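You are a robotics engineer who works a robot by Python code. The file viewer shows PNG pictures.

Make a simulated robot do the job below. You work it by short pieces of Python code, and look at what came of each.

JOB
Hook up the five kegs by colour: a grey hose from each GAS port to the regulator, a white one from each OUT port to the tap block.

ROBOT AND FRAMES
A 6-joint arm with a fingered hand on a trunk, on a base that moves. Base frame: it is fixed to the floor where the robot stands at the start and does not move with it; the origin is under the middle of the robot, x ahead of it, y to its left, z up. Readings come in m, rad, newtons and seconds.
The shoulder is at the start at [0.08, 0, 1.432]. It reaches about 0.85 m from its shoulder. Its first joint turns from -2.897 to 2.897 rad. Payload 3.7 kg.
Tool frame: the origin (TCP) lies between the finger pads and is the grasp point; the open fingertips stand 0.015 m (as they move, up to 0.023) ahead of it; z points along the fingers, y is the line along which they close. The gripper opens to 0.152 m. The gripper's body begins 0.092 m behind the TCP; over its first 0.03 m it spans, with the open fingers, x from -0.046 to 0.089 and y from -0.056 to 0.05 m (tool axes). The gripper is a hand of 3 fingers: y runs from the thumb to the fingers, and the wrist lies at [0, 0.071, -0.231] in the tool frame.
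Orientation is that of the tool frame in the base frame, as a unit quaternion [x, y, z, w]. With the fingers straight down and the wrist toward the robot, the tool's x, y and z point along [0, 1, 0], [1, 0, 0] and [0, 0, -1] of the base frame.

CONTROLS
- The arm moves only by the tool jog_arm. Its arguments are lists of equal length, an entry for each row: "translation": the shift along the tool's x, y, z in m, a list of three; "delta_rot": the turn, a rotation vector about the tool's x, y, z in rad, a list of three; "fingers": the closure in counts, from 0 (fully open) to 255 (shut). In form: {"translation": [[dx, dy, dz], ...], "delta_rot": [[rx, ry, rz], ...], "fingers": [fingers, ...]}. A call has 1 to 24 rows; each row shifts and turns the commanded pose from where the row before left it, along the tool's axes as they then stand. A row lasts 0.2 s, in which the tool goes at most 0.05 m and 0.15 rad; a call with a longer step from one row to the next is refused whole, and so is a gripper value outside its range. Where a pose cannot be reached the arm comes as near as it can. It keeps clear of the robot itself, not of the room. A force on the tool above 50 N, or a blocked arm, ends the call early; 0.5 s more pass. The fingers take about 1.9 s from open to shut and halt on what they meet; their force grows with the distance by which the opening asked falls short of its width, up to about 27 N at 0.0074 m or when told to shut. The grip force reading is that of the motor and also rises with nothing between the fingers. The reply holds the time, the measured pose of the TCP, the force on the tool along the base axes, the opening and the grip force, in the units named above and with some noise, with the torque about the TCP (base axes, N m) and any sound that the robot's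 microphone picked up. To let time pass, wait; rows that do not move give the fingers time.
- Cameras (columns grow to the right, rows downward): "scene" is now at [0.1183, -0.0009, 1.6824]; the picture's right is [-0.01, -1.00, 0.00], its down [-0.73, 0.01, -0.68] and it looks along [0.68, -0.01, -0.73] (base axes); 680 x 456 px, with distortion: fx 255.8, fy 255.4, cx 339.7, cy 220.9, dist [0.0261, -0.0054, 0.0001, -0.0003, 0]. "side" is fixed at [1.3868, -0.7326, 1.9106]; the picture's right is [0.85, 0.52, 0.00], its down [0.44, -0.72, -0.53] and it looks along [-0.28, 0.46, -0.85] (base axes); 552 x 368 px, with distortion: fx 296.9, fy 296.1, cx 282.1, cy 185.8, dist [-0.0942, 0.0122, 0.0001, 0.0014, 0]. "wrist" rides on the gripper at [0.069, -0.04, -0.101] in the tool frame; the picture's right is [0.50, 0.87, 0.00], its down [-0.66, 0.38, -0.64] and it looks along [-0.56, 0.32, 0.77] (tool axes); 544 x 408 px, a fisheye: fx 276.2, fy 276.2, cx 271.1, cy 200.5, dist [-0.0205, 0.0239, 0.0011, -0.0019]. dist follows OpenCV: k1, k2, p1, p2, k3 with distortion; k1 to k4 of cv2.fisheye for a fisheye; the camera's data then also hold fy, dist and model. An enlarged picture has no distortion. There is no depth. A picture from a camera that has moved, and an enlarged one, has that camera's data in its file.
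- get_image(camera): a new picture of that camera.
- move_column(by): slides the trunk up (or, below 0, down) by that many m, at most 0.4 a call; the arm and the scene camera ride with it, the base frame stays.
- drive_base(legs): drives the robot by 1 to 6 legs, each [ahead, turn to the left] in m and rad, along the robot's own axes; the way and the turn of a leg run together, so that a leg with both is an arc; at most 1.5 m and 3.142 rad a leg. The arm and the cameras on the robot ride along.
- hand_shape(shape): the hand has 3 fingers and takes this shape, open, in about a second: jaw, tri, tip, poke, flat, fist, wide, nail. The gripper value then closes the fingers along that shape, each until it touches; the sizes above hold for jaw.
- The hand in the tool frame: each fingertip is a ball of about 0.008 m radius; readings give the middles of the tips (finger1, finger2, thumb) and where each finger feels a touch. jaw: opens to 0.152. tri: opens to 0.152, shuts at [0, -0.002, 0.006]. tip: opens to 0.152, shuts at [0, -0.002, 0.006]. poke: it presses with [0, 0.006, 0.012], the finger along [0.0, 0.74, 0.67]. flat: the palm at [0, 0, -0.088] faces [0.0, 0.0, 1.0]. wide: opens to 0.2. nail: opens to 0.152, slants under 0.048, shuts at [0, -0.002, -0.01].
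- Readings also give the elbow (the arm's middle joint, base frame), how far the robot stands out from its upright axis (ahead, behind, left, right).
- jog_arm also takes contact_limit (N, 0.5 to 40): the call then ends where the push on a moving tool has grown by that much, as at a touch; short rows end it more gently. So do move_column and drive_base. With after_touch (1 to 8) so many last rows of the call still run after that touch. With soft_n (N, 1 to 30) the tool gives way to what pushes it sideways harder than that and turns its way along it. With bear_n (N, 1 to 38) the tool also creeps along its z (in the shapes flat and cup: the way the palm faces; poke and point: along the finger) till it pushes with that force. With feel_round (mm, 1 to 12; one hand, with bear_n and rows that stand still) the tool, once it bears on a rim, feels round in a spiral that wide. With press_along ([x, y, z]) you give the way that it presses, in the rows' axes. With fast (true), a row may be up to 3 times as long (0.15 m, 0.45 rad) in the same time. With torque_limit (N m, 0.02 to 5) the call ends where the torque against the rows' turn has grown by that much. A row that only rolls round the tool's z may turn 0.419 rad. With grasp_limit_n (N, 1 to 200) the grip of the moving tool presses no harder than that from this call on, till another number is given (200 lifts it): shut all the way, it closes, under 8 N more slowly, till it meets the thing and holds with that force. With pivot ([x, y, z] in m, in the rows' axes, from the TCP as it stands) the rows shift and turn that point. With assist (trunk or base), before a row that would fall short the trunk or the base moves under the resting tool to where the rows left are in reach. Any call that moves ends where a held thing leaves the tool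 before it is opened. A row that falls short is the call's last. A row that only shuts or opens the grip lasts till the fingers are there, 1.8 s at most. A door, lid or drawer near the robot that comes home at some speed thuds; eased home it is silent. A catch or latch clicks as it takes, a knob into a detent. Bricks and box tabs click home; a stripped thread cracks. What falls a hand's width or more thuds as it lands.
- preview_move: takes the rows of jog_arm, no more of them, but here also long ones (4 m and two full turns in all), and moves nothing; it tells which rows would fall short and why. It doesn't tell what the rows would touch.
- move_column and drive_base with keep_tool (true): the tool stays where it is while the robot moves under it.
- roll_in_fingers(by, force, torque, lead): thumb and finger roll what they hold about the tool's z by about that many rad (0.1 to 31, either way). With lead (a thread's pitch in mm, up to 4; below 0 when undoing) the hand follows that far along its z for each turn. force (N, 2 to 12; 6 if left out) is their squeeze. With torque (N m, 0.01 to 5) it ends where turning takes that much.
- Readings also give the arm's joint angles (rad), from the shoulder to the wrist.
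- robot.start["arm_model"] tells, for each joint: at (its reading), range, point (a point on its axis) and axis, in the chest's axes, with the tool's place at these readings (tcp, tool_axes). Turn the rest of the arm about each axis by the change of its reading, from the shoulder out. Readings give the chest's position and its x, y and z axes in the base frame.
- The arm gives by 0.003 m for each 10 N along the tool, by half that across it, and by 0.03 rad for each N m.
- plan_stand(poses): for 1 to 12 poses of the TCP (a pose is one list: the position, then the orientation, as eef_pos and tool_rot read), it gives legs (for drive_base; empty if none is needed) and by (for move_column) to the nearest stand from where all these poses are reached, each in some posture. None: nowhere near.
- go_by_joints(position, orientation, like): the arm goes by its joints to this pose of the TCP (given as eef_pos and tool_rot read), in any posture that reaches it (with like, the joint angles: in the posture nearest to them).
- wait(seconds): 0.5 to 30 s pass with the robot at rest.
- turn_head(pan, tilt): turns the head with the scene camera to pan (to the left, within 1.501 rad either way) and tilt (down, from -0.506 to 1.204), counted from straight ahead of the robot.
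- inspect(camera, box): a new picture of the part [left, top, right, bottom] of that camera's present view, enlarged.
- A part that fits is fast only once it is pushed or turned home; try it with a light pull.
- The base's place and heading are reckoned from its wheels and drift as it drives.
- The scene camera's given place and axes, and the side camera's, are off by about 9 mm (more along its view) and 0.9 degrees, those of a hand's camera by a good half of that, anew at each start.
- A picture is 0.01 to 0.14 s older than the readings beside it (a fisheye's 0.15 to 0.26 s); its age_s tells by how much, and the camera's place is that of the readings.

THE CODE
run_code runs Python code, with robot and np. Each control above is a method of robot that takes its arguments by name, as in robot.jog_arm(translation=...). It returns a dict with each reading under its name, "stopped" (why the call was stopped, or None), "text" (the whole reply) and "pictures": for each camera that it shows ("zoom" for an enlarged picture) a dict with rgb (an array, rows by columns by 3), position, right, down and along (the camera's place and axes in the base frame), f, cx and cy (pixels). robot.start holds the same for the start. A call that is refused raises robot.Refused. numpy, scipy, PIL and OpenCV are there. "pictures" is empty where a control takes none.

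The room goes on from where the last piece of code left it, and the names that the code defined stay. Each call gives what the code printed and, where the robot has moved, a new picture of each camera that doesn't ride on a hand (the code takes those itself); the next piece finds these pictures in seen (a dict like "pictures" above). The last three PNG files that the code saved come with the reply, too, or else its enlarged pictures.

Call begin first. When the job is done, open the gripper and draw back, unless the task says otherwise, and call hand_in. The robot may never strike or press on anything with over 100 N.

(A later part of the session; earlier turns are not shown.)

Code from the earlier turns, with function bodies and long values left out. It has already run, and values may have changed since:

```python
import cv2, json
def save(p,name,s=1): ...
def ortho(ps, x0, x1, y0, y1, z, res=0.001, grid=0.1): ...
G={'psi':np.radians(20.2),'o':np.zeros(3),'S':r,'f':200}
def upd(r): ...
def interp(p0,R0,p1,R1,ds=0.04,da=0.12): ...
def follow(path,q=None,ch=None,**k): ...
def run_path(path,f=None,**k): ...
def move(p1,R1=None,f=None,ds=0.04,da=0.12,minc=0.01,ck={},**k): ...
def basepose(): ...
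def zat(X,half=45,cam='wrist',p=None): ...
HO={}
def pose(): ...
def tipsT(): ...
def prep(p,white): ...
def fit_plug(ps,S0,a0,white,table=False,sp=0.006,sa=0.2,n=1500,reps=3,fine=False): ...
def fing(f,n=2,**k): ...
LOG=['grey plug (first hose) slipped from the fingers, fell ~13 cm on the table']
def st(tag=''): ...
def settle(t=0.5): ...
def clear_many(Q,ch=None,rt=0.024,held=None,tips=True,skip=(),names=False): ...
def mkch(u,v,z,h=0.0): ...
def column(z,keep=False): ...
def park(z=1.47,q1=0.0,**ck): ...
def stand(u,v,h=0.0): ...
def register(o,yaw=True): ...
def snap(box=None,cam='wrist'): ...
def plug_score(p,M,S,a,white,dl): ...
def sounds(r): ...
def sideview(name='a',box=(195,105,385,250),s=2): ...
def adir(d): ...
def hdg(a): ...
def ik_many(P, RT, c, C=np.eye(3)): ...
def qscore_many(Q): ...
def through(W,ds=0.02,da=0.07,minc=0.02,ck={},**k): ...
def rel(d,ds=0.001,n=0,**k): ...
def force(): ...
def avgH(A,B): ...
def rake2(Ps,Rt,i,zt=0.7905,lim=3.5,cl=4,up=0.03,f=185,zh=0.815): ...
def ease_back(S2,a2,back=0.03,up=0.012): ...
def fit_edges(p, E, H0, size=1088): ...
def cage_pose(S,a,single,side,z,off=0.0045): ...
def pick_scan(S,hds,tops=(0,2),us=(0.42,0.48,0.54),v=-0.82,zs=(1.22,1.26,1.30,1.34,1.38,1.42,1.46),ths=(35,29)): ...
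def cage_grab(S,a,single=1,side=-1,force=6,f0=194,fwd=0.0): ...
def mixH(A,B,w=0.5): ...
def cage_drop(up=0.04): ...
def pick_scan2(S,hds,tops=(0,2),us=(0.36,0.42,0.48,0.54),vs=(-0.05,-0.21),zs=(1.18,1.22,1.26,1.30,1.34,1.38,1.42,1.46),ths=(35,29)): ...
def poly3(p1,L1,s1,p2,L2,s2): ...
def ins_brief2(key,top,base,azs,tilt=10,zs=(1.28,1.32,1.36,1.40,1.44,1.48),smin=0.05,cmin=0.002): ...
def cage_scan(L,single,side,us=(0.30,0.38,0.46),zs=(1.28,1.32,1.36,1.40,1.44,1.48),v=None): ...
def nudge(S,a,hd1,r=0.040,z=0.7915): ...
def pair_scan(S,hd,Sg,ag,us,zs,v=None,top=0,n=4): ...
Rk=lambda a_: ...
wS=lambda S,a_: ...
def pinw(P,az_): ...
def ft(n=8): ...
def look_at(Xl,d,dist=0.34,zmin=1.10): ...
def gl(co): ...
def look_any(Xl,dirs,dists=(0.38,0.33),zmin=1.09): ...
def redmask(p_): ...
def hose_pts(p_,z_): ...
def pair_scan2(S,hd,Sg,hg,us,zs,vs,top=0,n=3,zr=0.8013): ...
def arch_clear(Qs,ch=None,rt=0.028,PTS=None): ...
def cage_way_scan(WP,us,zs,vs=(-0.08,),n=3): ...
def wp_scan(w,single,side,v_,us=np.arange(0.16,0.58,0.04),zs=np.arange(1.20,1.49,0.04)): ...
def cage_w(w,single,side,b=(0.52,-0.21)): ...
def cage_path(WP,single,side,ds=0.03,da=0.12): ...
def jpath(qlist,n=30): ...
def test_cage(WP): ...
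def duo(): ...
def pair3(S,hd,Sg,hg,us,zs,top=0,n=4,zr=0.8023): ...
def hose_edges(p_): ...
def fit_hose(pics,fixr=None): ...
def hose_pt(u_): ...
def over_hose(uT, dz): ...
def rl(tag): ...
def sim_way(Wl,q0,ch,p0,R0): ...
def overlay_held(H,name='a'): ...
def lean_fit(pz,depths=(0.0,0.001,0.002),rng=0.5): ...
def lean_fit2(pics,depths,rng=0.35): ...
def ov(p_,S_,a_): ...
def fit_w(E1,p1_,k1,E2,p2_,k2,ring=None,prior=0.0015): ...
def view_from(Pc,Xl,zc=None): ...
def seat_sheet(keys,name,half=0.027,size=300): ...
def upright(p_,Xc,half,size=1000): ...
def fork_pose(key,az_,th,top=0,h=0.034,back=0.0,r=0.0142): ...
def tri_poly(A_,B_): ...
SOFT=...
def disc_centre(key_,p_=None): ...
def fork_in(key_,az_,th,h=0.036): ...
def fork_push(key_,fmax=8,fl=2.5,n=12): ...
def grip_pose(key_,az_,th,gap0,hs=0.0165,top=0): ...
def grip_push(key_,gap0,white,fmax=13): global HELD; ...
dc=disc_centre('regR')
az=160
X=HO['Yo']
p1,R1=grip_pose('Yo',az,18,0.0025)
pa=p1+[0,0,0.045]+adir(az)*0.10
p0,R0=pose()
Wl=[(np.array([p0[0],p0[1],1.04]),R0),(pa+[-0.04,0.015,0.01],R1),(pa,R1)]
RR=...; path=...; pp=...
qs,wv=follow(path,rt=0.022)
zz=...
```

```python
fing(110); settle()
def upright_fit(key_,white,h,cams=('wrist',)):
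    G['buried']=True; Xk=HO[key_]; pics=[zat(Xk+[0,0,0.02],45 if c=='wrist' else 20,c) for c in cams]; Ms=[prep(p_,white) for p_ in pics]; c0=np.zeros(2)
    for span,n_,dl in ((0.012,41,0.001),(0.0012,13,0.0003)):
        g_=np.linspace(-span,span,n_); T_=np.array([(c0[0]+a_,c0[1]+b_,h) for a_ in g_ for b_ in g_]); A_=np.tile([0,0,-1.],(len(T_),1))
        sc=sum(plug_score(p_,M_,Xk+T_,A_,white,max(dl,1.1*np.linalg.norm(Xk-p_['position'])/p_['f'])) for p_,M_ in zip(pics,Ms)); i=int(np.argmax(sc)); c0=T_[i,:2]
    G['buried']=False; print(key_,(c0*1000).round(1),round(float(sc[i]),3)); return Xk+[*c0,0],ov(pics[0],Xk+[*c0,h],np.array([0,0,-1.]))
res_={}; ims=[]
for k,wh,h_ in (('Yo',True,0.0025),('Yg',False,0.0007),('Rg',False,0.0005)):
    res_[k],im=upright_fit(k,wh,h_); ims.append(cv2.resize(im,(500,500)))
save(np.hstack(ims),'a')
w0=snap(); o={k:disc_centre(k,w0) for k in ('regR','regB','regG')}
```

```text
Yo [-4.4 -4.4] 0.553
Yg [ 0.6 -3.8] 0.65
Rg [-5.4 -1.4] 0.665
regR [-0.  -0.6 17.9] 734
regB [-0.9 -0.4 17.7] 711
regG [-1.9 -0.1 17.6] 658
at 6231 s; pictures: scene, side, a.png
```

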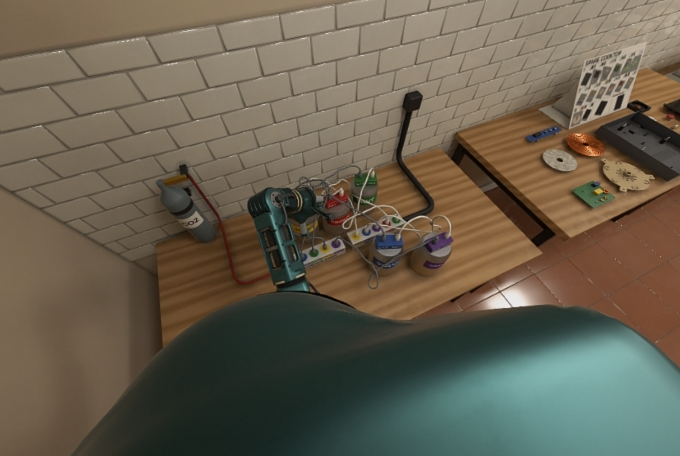

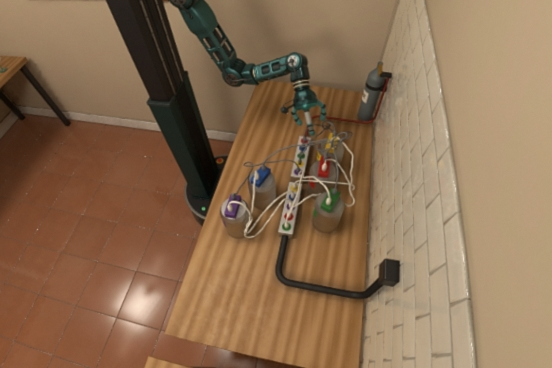

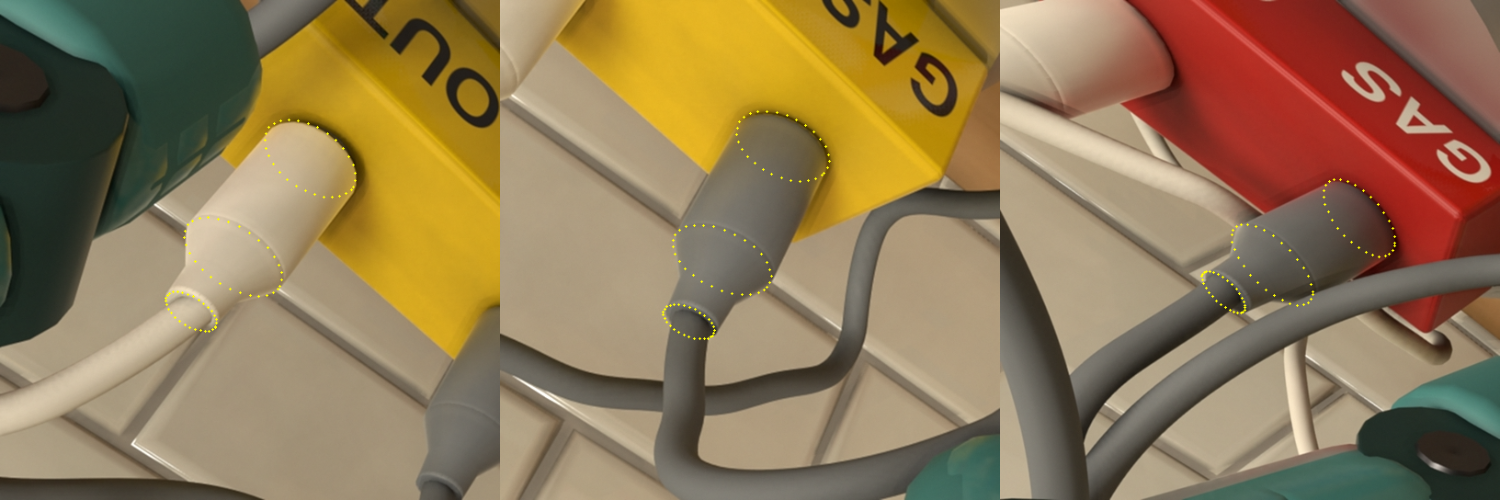

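```python
o['Rg']=res_['Rg']; register(o)
ims=[]
for k,wh,h_ in (('Yo',True,0.0025),('Yg',False,0.0007)): HO[k],im=upright_fit(k,wh,h_)
X=HO['Yo']; fing(210,3)
p1,R1=grip_pose('Yo',az,18,0.0025)
Wl=[(p1+[0,0,0.018]+adir(az)*0.045,R1),(p1+[0,0,0.012]+adir(az)*0.028,R1)]
r=through(Wl,ds=0.005,minc=0.004,ck={'rt':0.022,'tips':False,'skip':('plugYo',)},contact_limit=2.0); settle(); st('near'); print(((tipsT()-X)*1000).round(1).tolist())
save(snap([130,60,410,340]),'a',2); sideview('b',(275,100,375,190),2)
```

```text
registered 4 shift [-2.1 -0.6] yaw -1.26 res 0.9
Yo [-1.4 -1.6] 0.556
Yg [ 2. -1.] 0.659
near z 1.011 tipz [0.9988 1.0093 1.0086] r [0.022  0.0221 0.0224] tz [0.0057 0.0056 0.0062] [False, False, False] chord None 0.0272 0.1 [0.1, -0.6, -0.3]
[[-45.0, 16.8, 24.0], [-8.6, 23.2, 34.5], [-22.4, -12.6, 33.7]]
at 6237 s; pictures: scene, side, a.png, b.png
```

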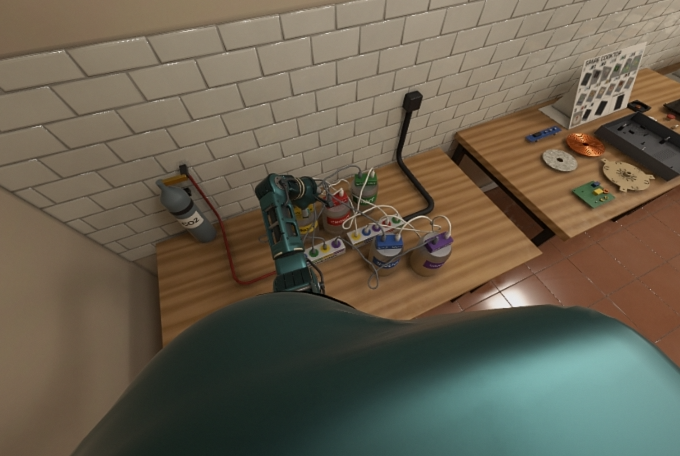

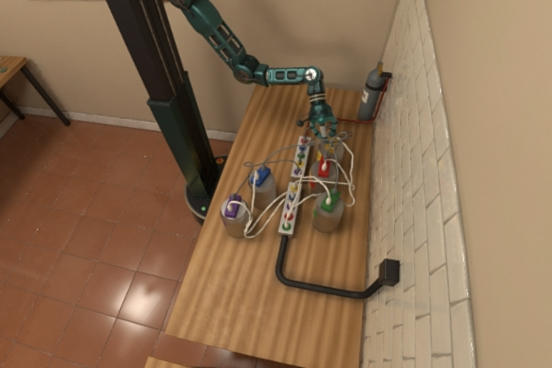

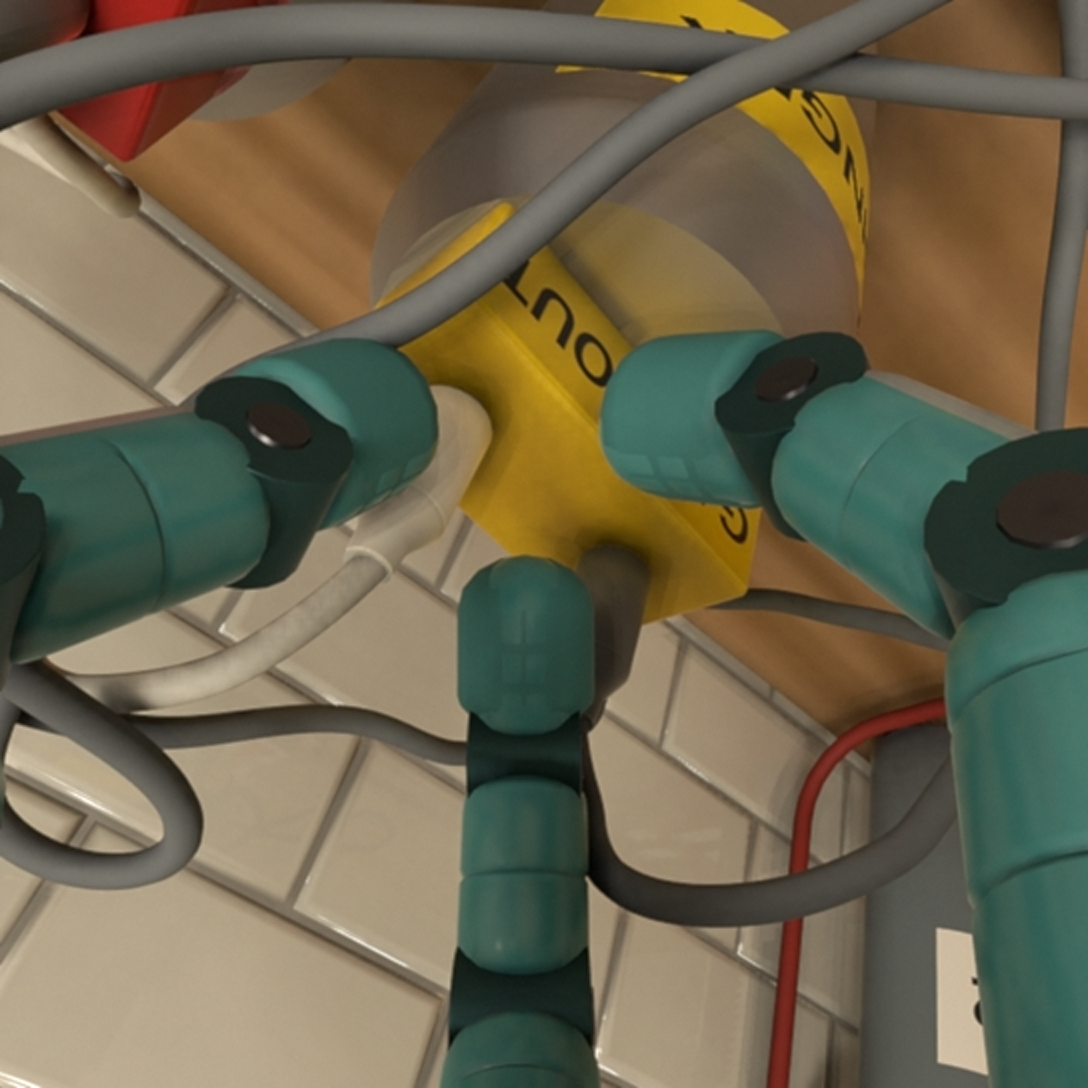

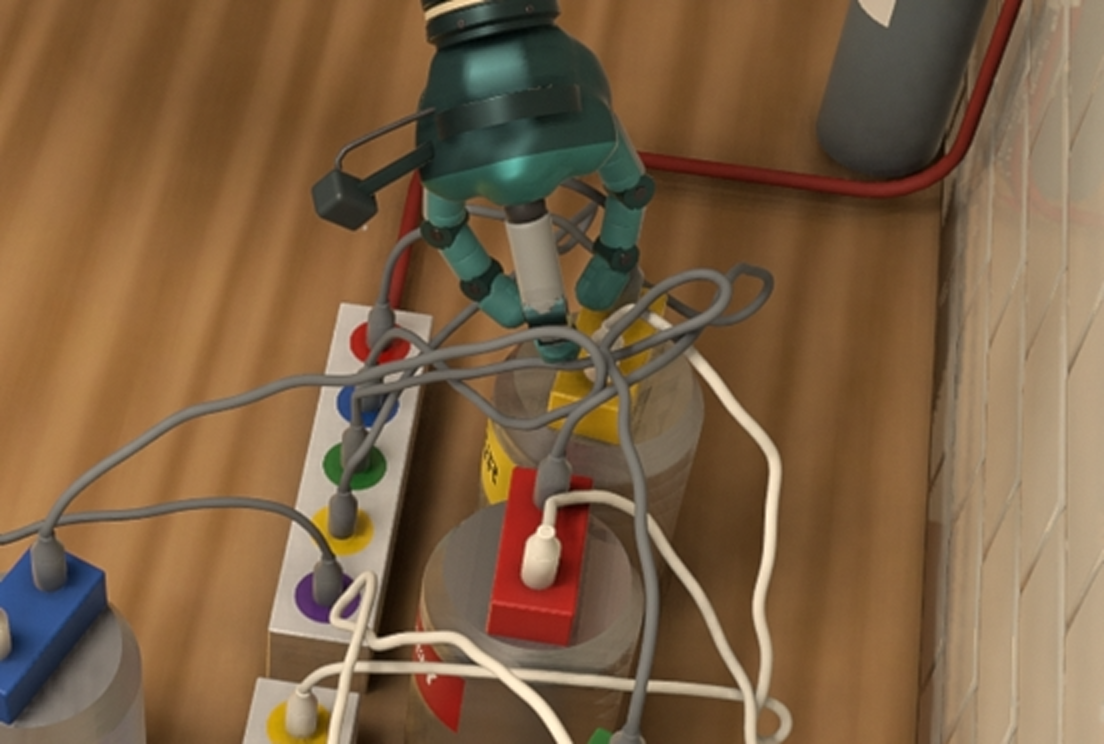

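```python
r=through([(p1+[0,0,0.009],R1),(p1,R1),(p1,R1)],ds=0.003,minc=0.004,ck={'rt':0.022,'tips':False,'skip':('plugYo',)},contact_limit=2.0); F,_=force(); st('at'); print(F,((tipsT()-X)*1000).round(1).tolist())
Xm,im=upright_fit('Yo',True,0.0025); print(((Xm-tipsT().mean(0))*1000).round(1))
save(np.hstack([snap([130,60,410,340])['rgb'],im]),'a'); sideview('b',(285,105,365,180),2)
```

```text
at z 1.0002 tipz [0.9879 0.9987 0.9975] r [0.022  0.0221 0.0224] tz [0.0057 0.0056 0.0062] [False, False, False] chord None 0.0269 0.2 [-1.1, -0.1, 0.5]
[-0.12  0.1   0.67] [[-19.3, 7.2, 13.1], [17.1, 13.5, 23.9], [3.3, -22.2, 22.7]]
Yo [ 0.6 -0.4] 0.601
[  0.2   0.1 -19.9]
at 6241 s; pictures: scene, side, a.png, b.png
```

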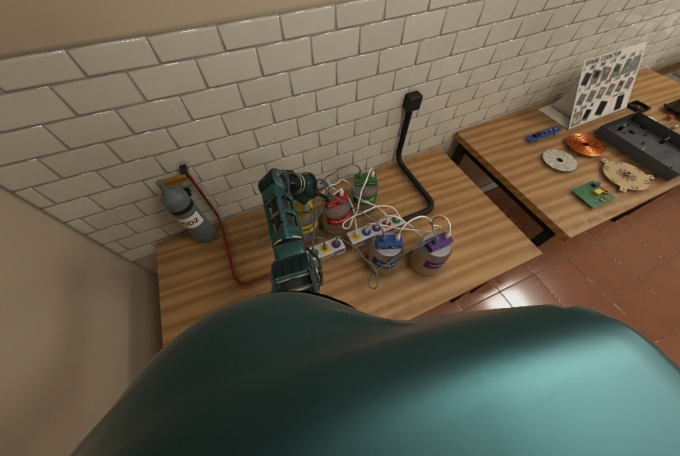

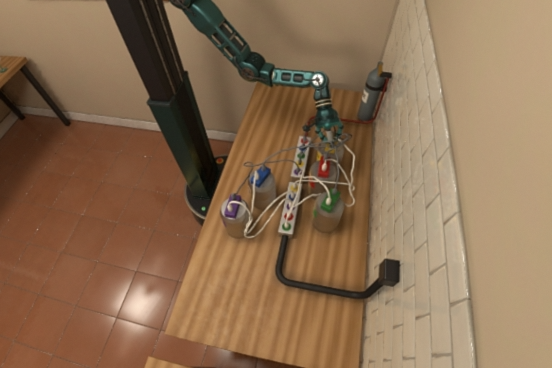

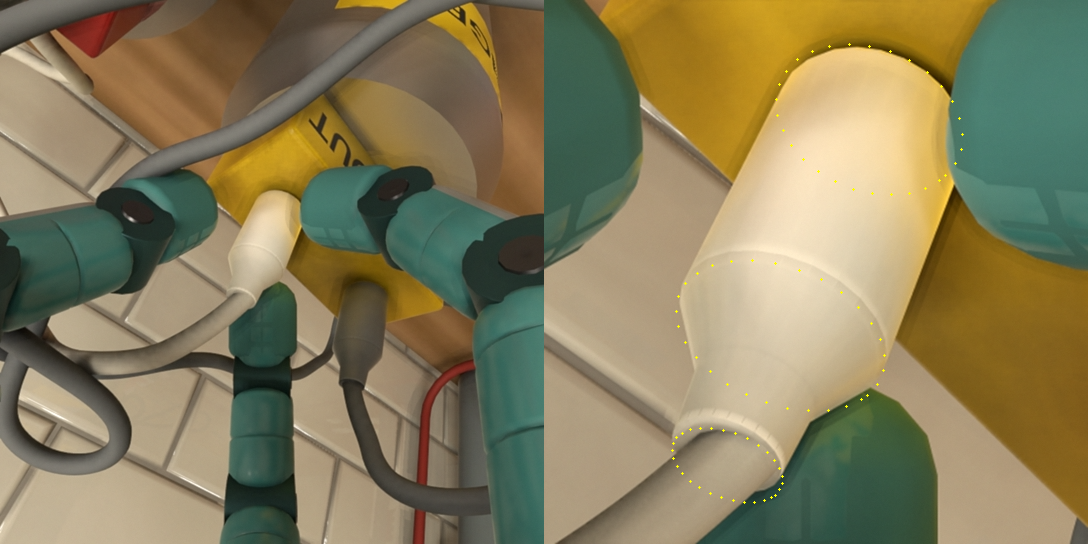

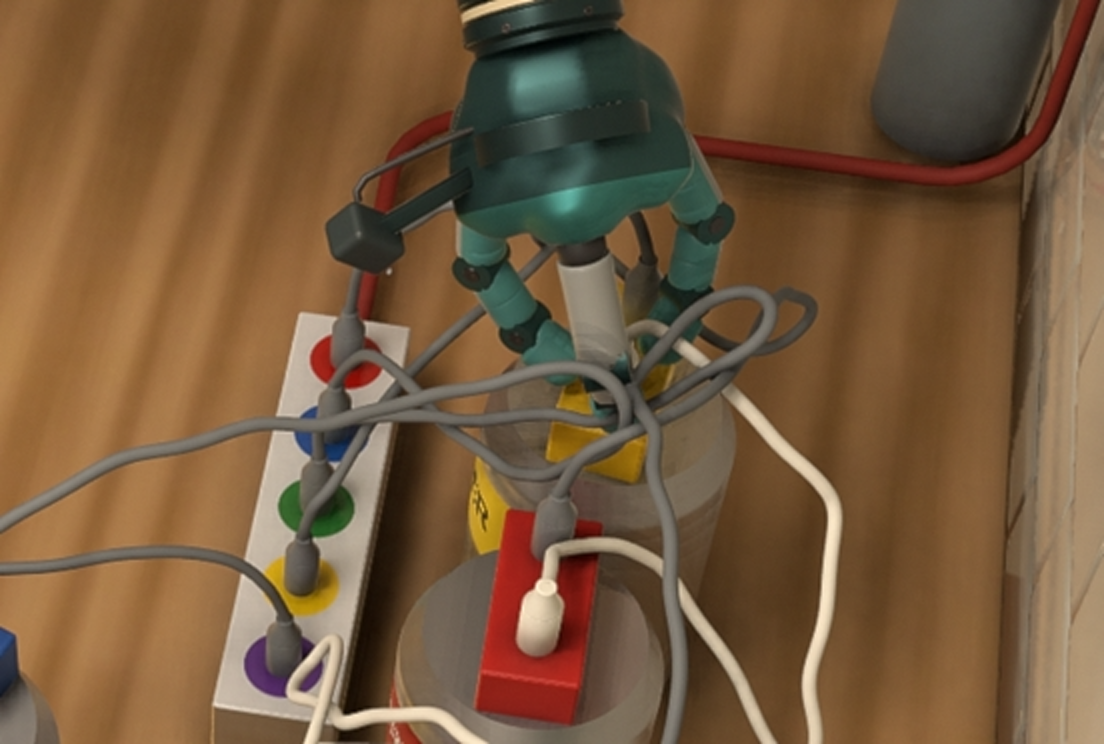

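```python
HO['Yo']=Xm; X=Xm
grip_push('Yo',0.0025,True,fmax=12)
fing(224); fing(210); st('open')
zz=zat(X+[0,0,0.02],45); save(np.hstack([ov(zz,X+[0,0,0.0025],np.array([0,0,-1.])),ov(zz,X,np.array([0,0,-1.]))]),'a')
```

```text
7N z 0.9997 tipz [0.9882 0.996  0.9948] r [0.0145 0.0156 0.0118] tz [0.0074 0.0064 0.0071] [True, True, True] chord 13.7 0.0083 7.0 [0.0, -0.8, -0.4]
shut z 1.0002 tipz [0.991  0.9971 0.9965] r [0.0133 0.0152 0.012 ] tz [0.0053 0.006  0.0057] [True, True, True] chord 14.5 0.0081 26.5 [-1.1, -0.5, 0.2]
[[-13.2, 4.9, 16.2], [10.6, 10.3, 22.2], [0.5, -10.9, 21.7]]
[(-12.4, 1.7, 0.5), (-11.8, 3.5, 0.8), (-12.4, 6.2, 0.9), (-13.6, 7.9, 1.0), (-13.5, 9.4, 1.2), (-15.5, 9.4, 1.6), (-16.3, 10.5, 1.3), (-15.8, 12.1, 0.5)]
unload [11.9, 10.8, 7.7, 6.2, 4.9, 2.1, 1.1]
open z 0.9974 tipz [0.9847 0.9951 0.9946] r [0.0215 0.0223 0.0227] tz [0.0063 0.0064 0.0067] [False, False, False] chord None 0.0275 0.0 [-0.5, 0.5, -0.7]
at 6264 s; pictures: scene, side, a.png
```

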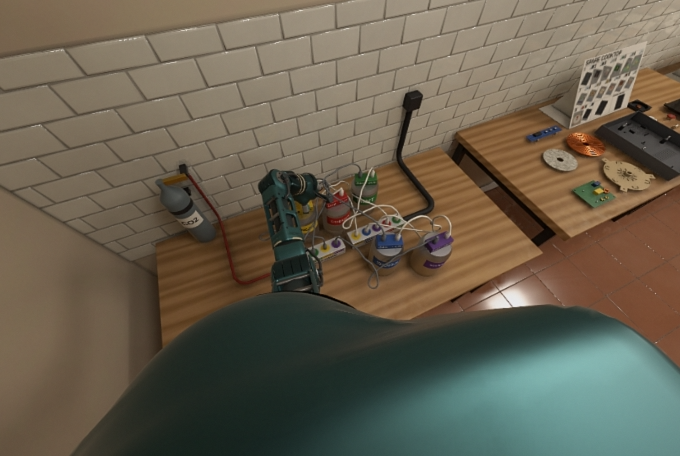

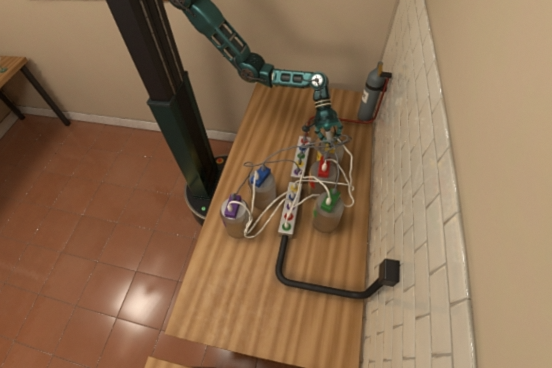

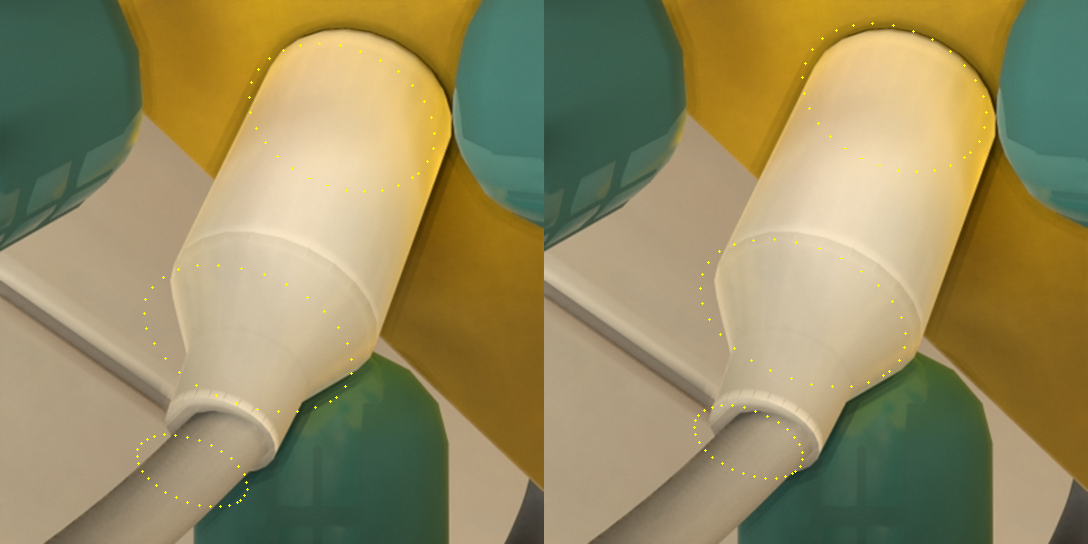

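```python
r=through([(p1+[0,0,0.009],R1),(p1+[0,0,0.012]+adir(az)*0.028,R1),(p1+[0,0,0.018]+adir(az)*0.045,R1),(p1+[0,0,0.045]+adir(az)*0.10,R1),(p1+[0,0,0.06]+adir(az)*0.19,R1)],ds=0.005,minc=0.002,ck={'rt':0.022,'tips':False,'skip':('plugYo',)},contact_limit=2.0); st('out')
sideview('b',(215,95,385,245),2)
for key_ in ('regB','regG','tapY','tapP','Yg'):
    row=[]
    for az_ in (0,30,120,150,180,210,330):
        best=None
        for th in (10,18):
            p1_,R1_=grip_pose(key_,az_,th,0.001); PP=[(p1_,R1_),(p1_+[0,0,0.012]+adir(az_)*0.03,R1_),(p1_+[0,0,0.05]+adir(az_)*0.05,R1_)]
            for zc_ in (1.48,1.42,1.36,1.30):
                ch=mkch(*basepose()[:2],zc_,basepose()[2]); Qs=ik_many(np.array([x[0] for x in PP]),np.array([x[1] for x in PP]),*ch); s_=qscore_many(Qs).min()
                if s_>0.1:
                    cl=clear_many(Qs,ch,rt=0.022,tips=False,names=True,skip=('plug'+key_,))
                    if best is None or cl[0]>best[0]+0.001: best=(cl[0],cl[1],th,zc_,round(float(s_),2))
        row.append('%d:%s'%(az_,best))
    print(key_,' | '.join(row))
```

```text
out z 1.0593 tipz [1.0468 1.0568 1.057 ] r [0.0215 0.0223 0.0222] tz [0.0063 0.0064 0.0061] [False, False, False] chord None 0.0264 0.1 [-0.6, -0.9, -0.4]
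regB 0:None | 30:None | 120:None | 150:(0.0166, 'plugregG', 18, 1.48, 0.4) | 180:(0.0172, 'plugregR', 10, 1.48, 0.51) | 210:(0.017, 'plugregR', 18, 1.3, 0.11) | 330:None
regG 0:None | 30:None | 120:None | 150:(0.0167, 'plugregY', 18, 1.48, 0.41) | 180:(0.0173, 'plugregB', 10, 1.48, 0.5) | 210:None | 330:None
tapY 0:None | 30:None | 120:(-0.005, 'kegR', 10, 1.36, 0.21) | 150:(-0.0243, 'kegB', 10, 1.42, 0.38) | 180:(-0.0075, 'kegB', 10, 1.48, 0.2) | 210:(-0.021, 'kegB', 10, 1.48, 0.11) | 330:None
tapP 0:None | 30:None | 120:(-0.025, 'plugBg', 10, 1.3, 0.26) | 150:(-0.0217, 'kegB', 10, 1.36, 0.34) | 180:(-0.0161, 'kegB', 10, 1.42, 0.11) | 210:(0.0135, 'plugtapB', 10, 1.36, 0.2) | 330:None
Yg 0:None | 30:None | 120:None | 150:(0.0155, 'plugYo', 18, 1.48, 0.35) | 180:(0.0205, 'plugYo', 10, 1.48, 0.45) | 210:(0.0276, 'plugYo', 10, 1.48, 0.12) | 330:None
at 6274 s; pictures: scene, side, b.png
```

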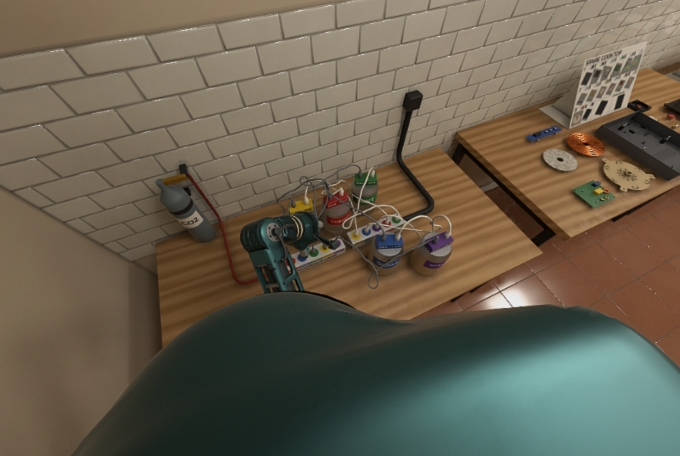

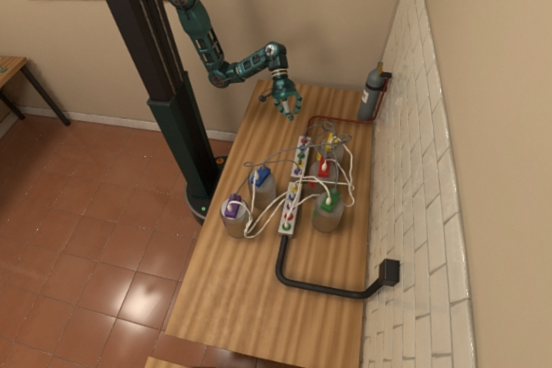

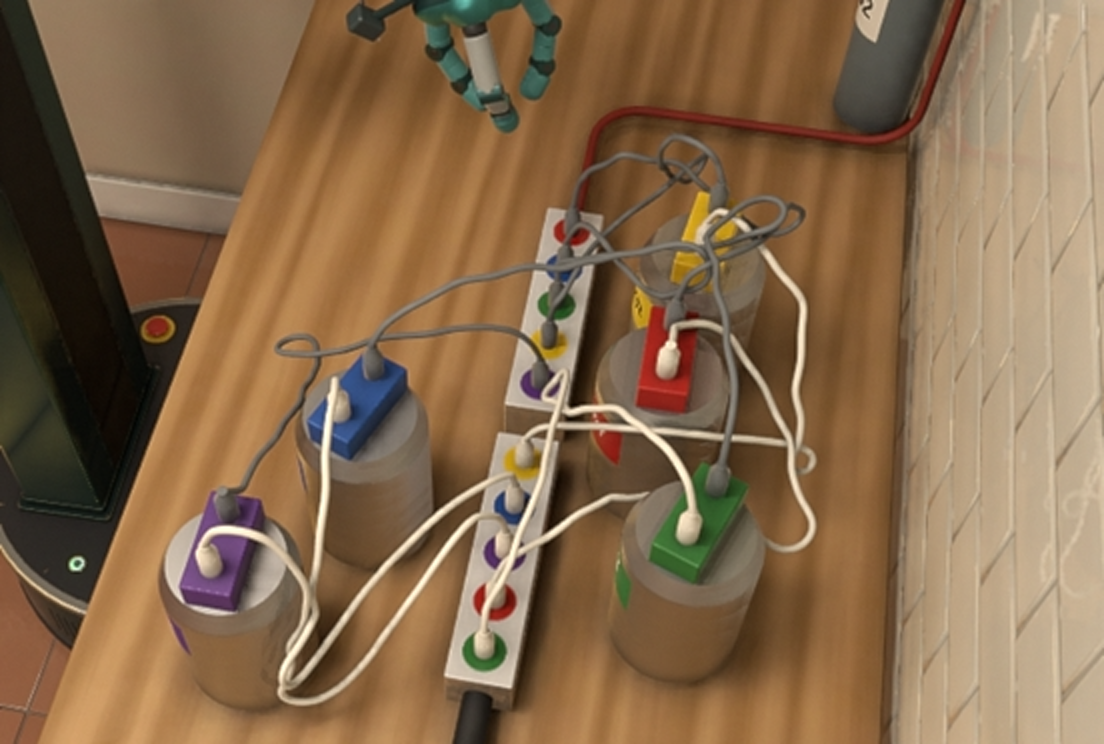

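```python
s0=robot.start['pictures']['side']['rgb']; s1=snap(cam='side')['rgb']
A=cv2.resize(s0[110:260,205:385],None,fx=3.2,fy=3.2,interpolation=cv2.INTER_CUBIC); B=cv2.resize(s1[110:260,205:385],None,fx=3.2,fy=3.2,interpolation=cv2.INTER_CUBIC)
save(np.hstack([A,B,(A*0.5+B*0.5).astype(np.uint8)]),'a')
save(np.clip((snap((225,175,315,240),'side')['rgb']/255.)**0.9*255,0,255).astype(np.uint8),'b',2)
save(snap((280,150,370,235),'side'),'c',2)
```

```text
at 6274 s; pictures: a.png, b.png, c.png
```

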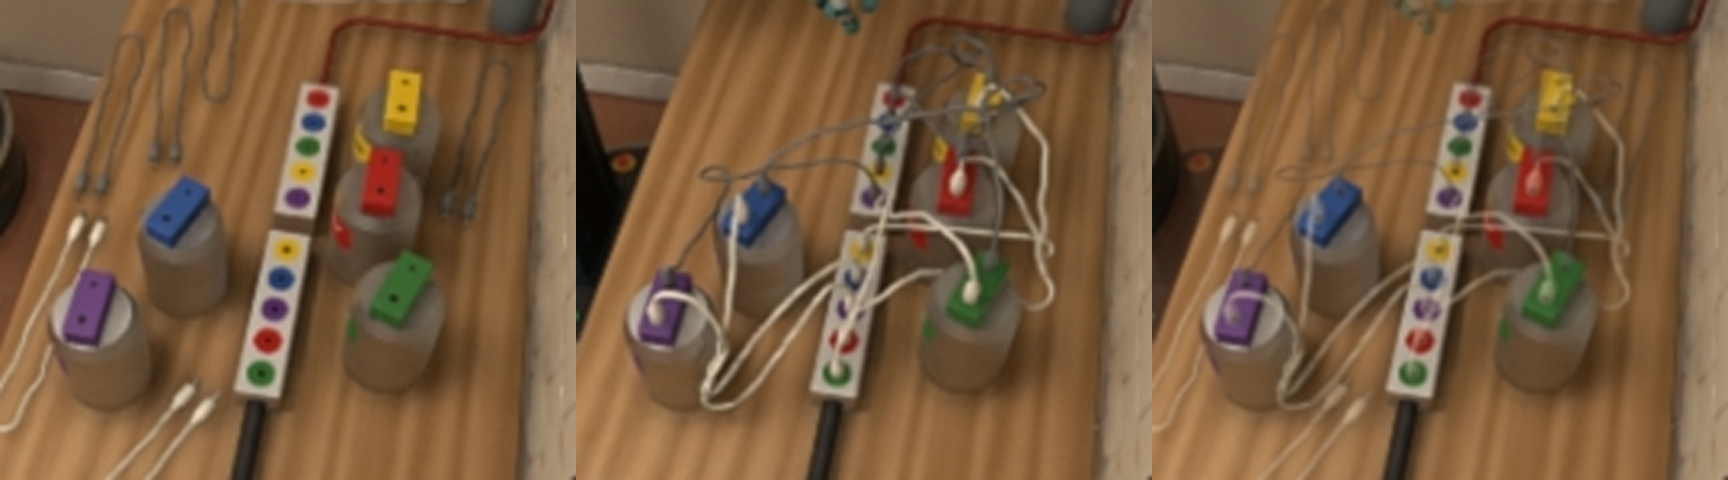

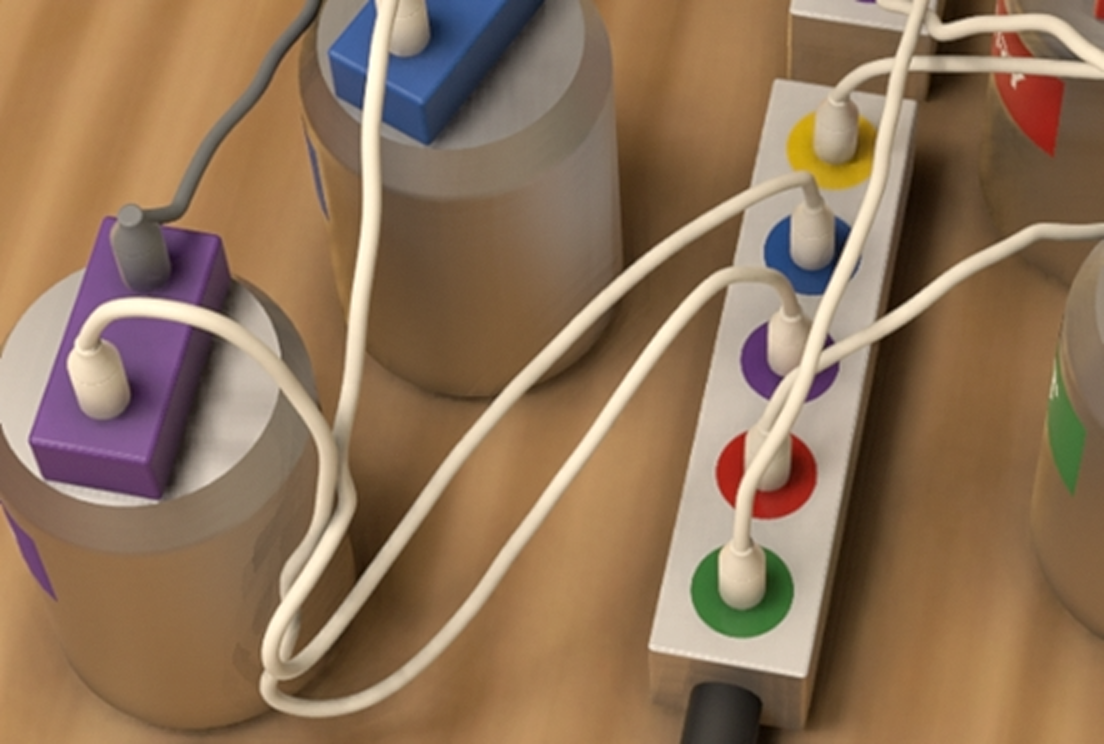

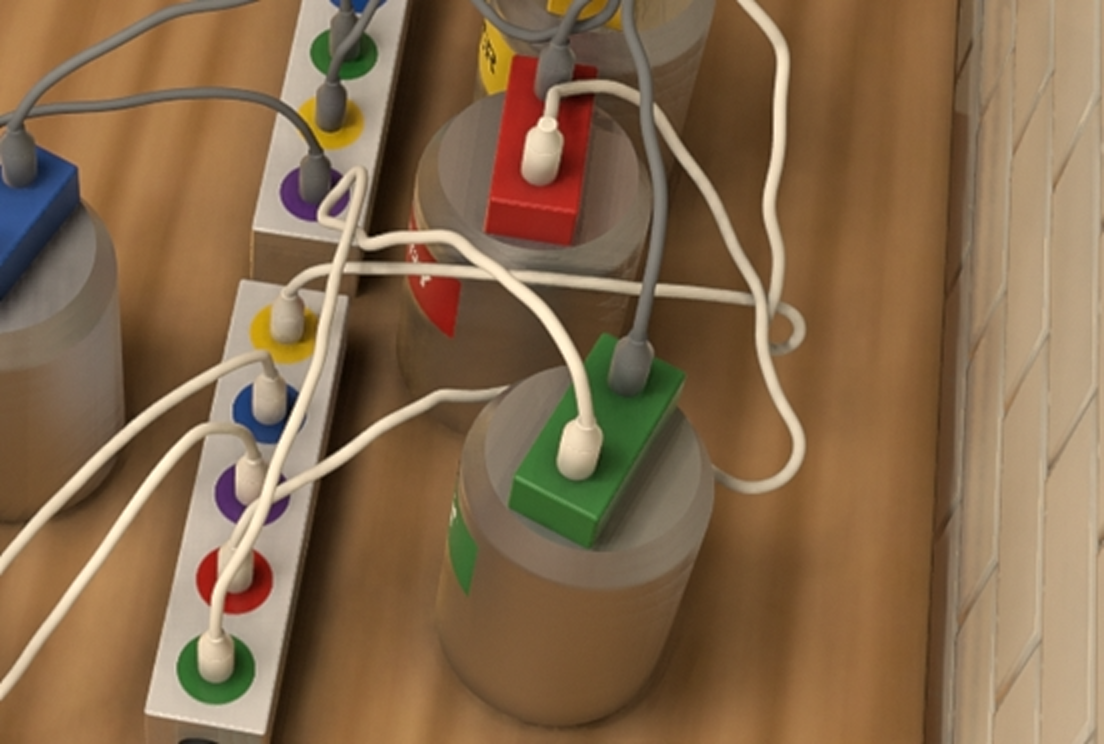

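```python
SOFT2=SOFT
p0,R0=pose(); move(p0+[-0.06,0.03,0.04],R0,ck={'rt':0.024}); fing(200)
park(1.48,q1=0.0,run=False); ac=arch_clear(G['Q'][::3],rt=0.024,PTS=SOFT); print(ac)
if ac[0]>0.03:
    park(1.48,q1=0.0); stand(0.24,basepose()[1]); fing(0); st('parked'); print(pose()[0])
s1=snap(cam='side')['rgb']
A=cv2.resize(s0[60:360,150:420],None,fx=2.6,fy=2.6,interpolation=cv2.INTER_CUBIC); B=cv2.resize(s1[60:360,150:420],None,fx=2.6,fy=2.6,interpolation=cv2.INTER_CUBIC)
save(np.hstack([A,B]),'a'); print(LOG)
```

```text
(0.172, 'ttip', 30)
base [ 0.238 -0.217  0.026]
parked z 1.2953 tipz [1.3365 1.337  1.2106] r [0.0844 0.0838 0.0845] tz [0.0059 0.0054 0.0057] [False, False, False] chord None 0.151 0.0 [-0.4, -0.1, -0.6]
[ 0.8173492  -0.20381326  1.29527543]
['grey plug (first hose) slipped from the fingers, fell ~13 cm on the table', 'second grey plug crept out of a pinch and dropped ~2 cm on the table', 'a spreading finger pressed a grey plug on the table with ~20 N', 'free grey plug slid off the red hose (2 cm) in a regrip; fingers closed on the red hose with 10 N', 'grey plug toppled out of the yellow keg GAS port during a regrip and fell ~20 cm onto the table', 'fingers slipped along a plug and pressed the yellow keg head with ~21 N', 'yellow keg shifted ~5-8 mm', 'grey hose behind kegs let go from about 8 cm', 'white W2 swivel plug slipped from pinch while carried to Yo, fell ~25 cm onto the table', 'yellow keg turned a few degrees during the Yo regrip', 'white W3 swivel slid out of a pinch at <1 cm height', 'an opening finger pressed the fixed black hose with ~12 N', 'white W4 far plug came down on the table (up to ~15 cm, not seen) when the grey hose was drawn off it', 'white hose bend let go from 3 cm', 'white plug slid off the ridge plug ~1.5 cm', 'W5 2nd plug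 sprang back 12 cm along the table after release']
at 6287 s; pictures: scene, side, a.png
```

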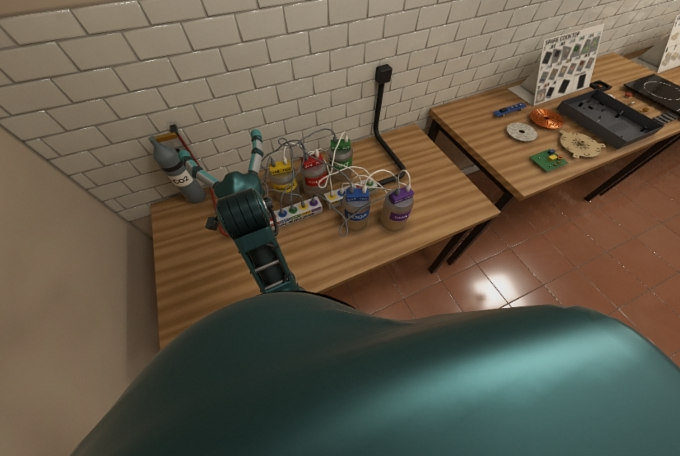

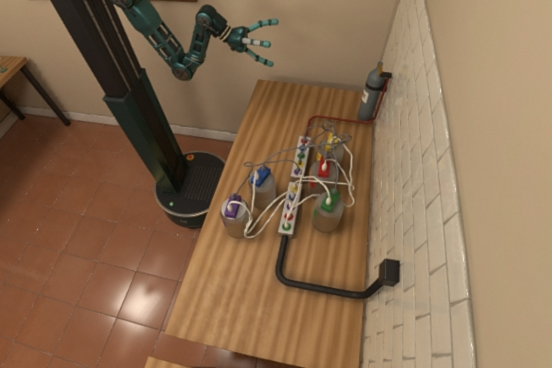

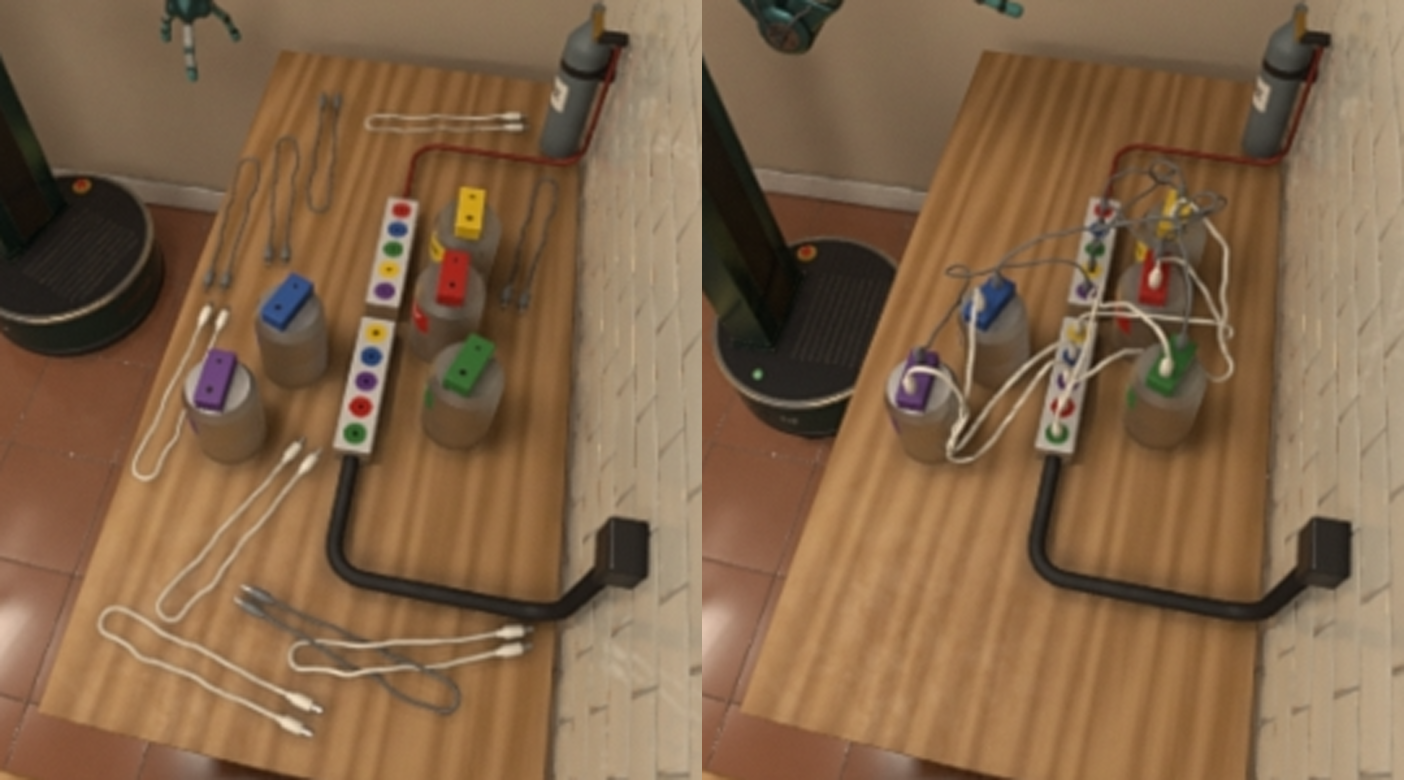

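```python
r=upd(robot.wait(seconds=30)); print(sounds(r))
column(1.30)
ok=view_from([0.76,-0.17,0.98],[0.97,-0.58,0.85])
if ok:
    seat_sheet(['Yo','Yg','Rg','Ro','Gg','Go','Bg','Bo','regB','regG','regY','regP','tapY','tapB','tapP','tapR','tapG','Pg'],'a',size=260)
    ok=view_from([0.70,-0.20,0.93],[0.98,-0.40,0.85])
    if ok: seat_sheet(['regR','regB','regG','regY'],'b')
ps0=snap(cam='side'); ps0['rgb']=s0
O0=ortho([ps0],1.03,1.17,-0.41,-0.27,0.975,res=0.0003,grid=0); O1=ortho([snap(cam='side')],1.03,1.17,-0.41,-0.27,0.975,res=0.0003,grid=0)
for O in (O0,O1):
    for k in ('Yg','Yo'): cv2.circle(O,(int((-0.27-HO[k][1])/0.0003),int((1.17-HO[k][0])/0.0003)),4,(0,255,255),-1)
save(np.hstack([O0,O1]),'c'); print(hdg(HO['Yg']-HO['Yo']))
```

```text
[]
6
at [ 0.819 -0.278  0.942]
9
at [ 0.803 -0.27   0.899]
83.47198497106304
at 6324 s; pictures: scene, side, a.png, b.png, c.png
```

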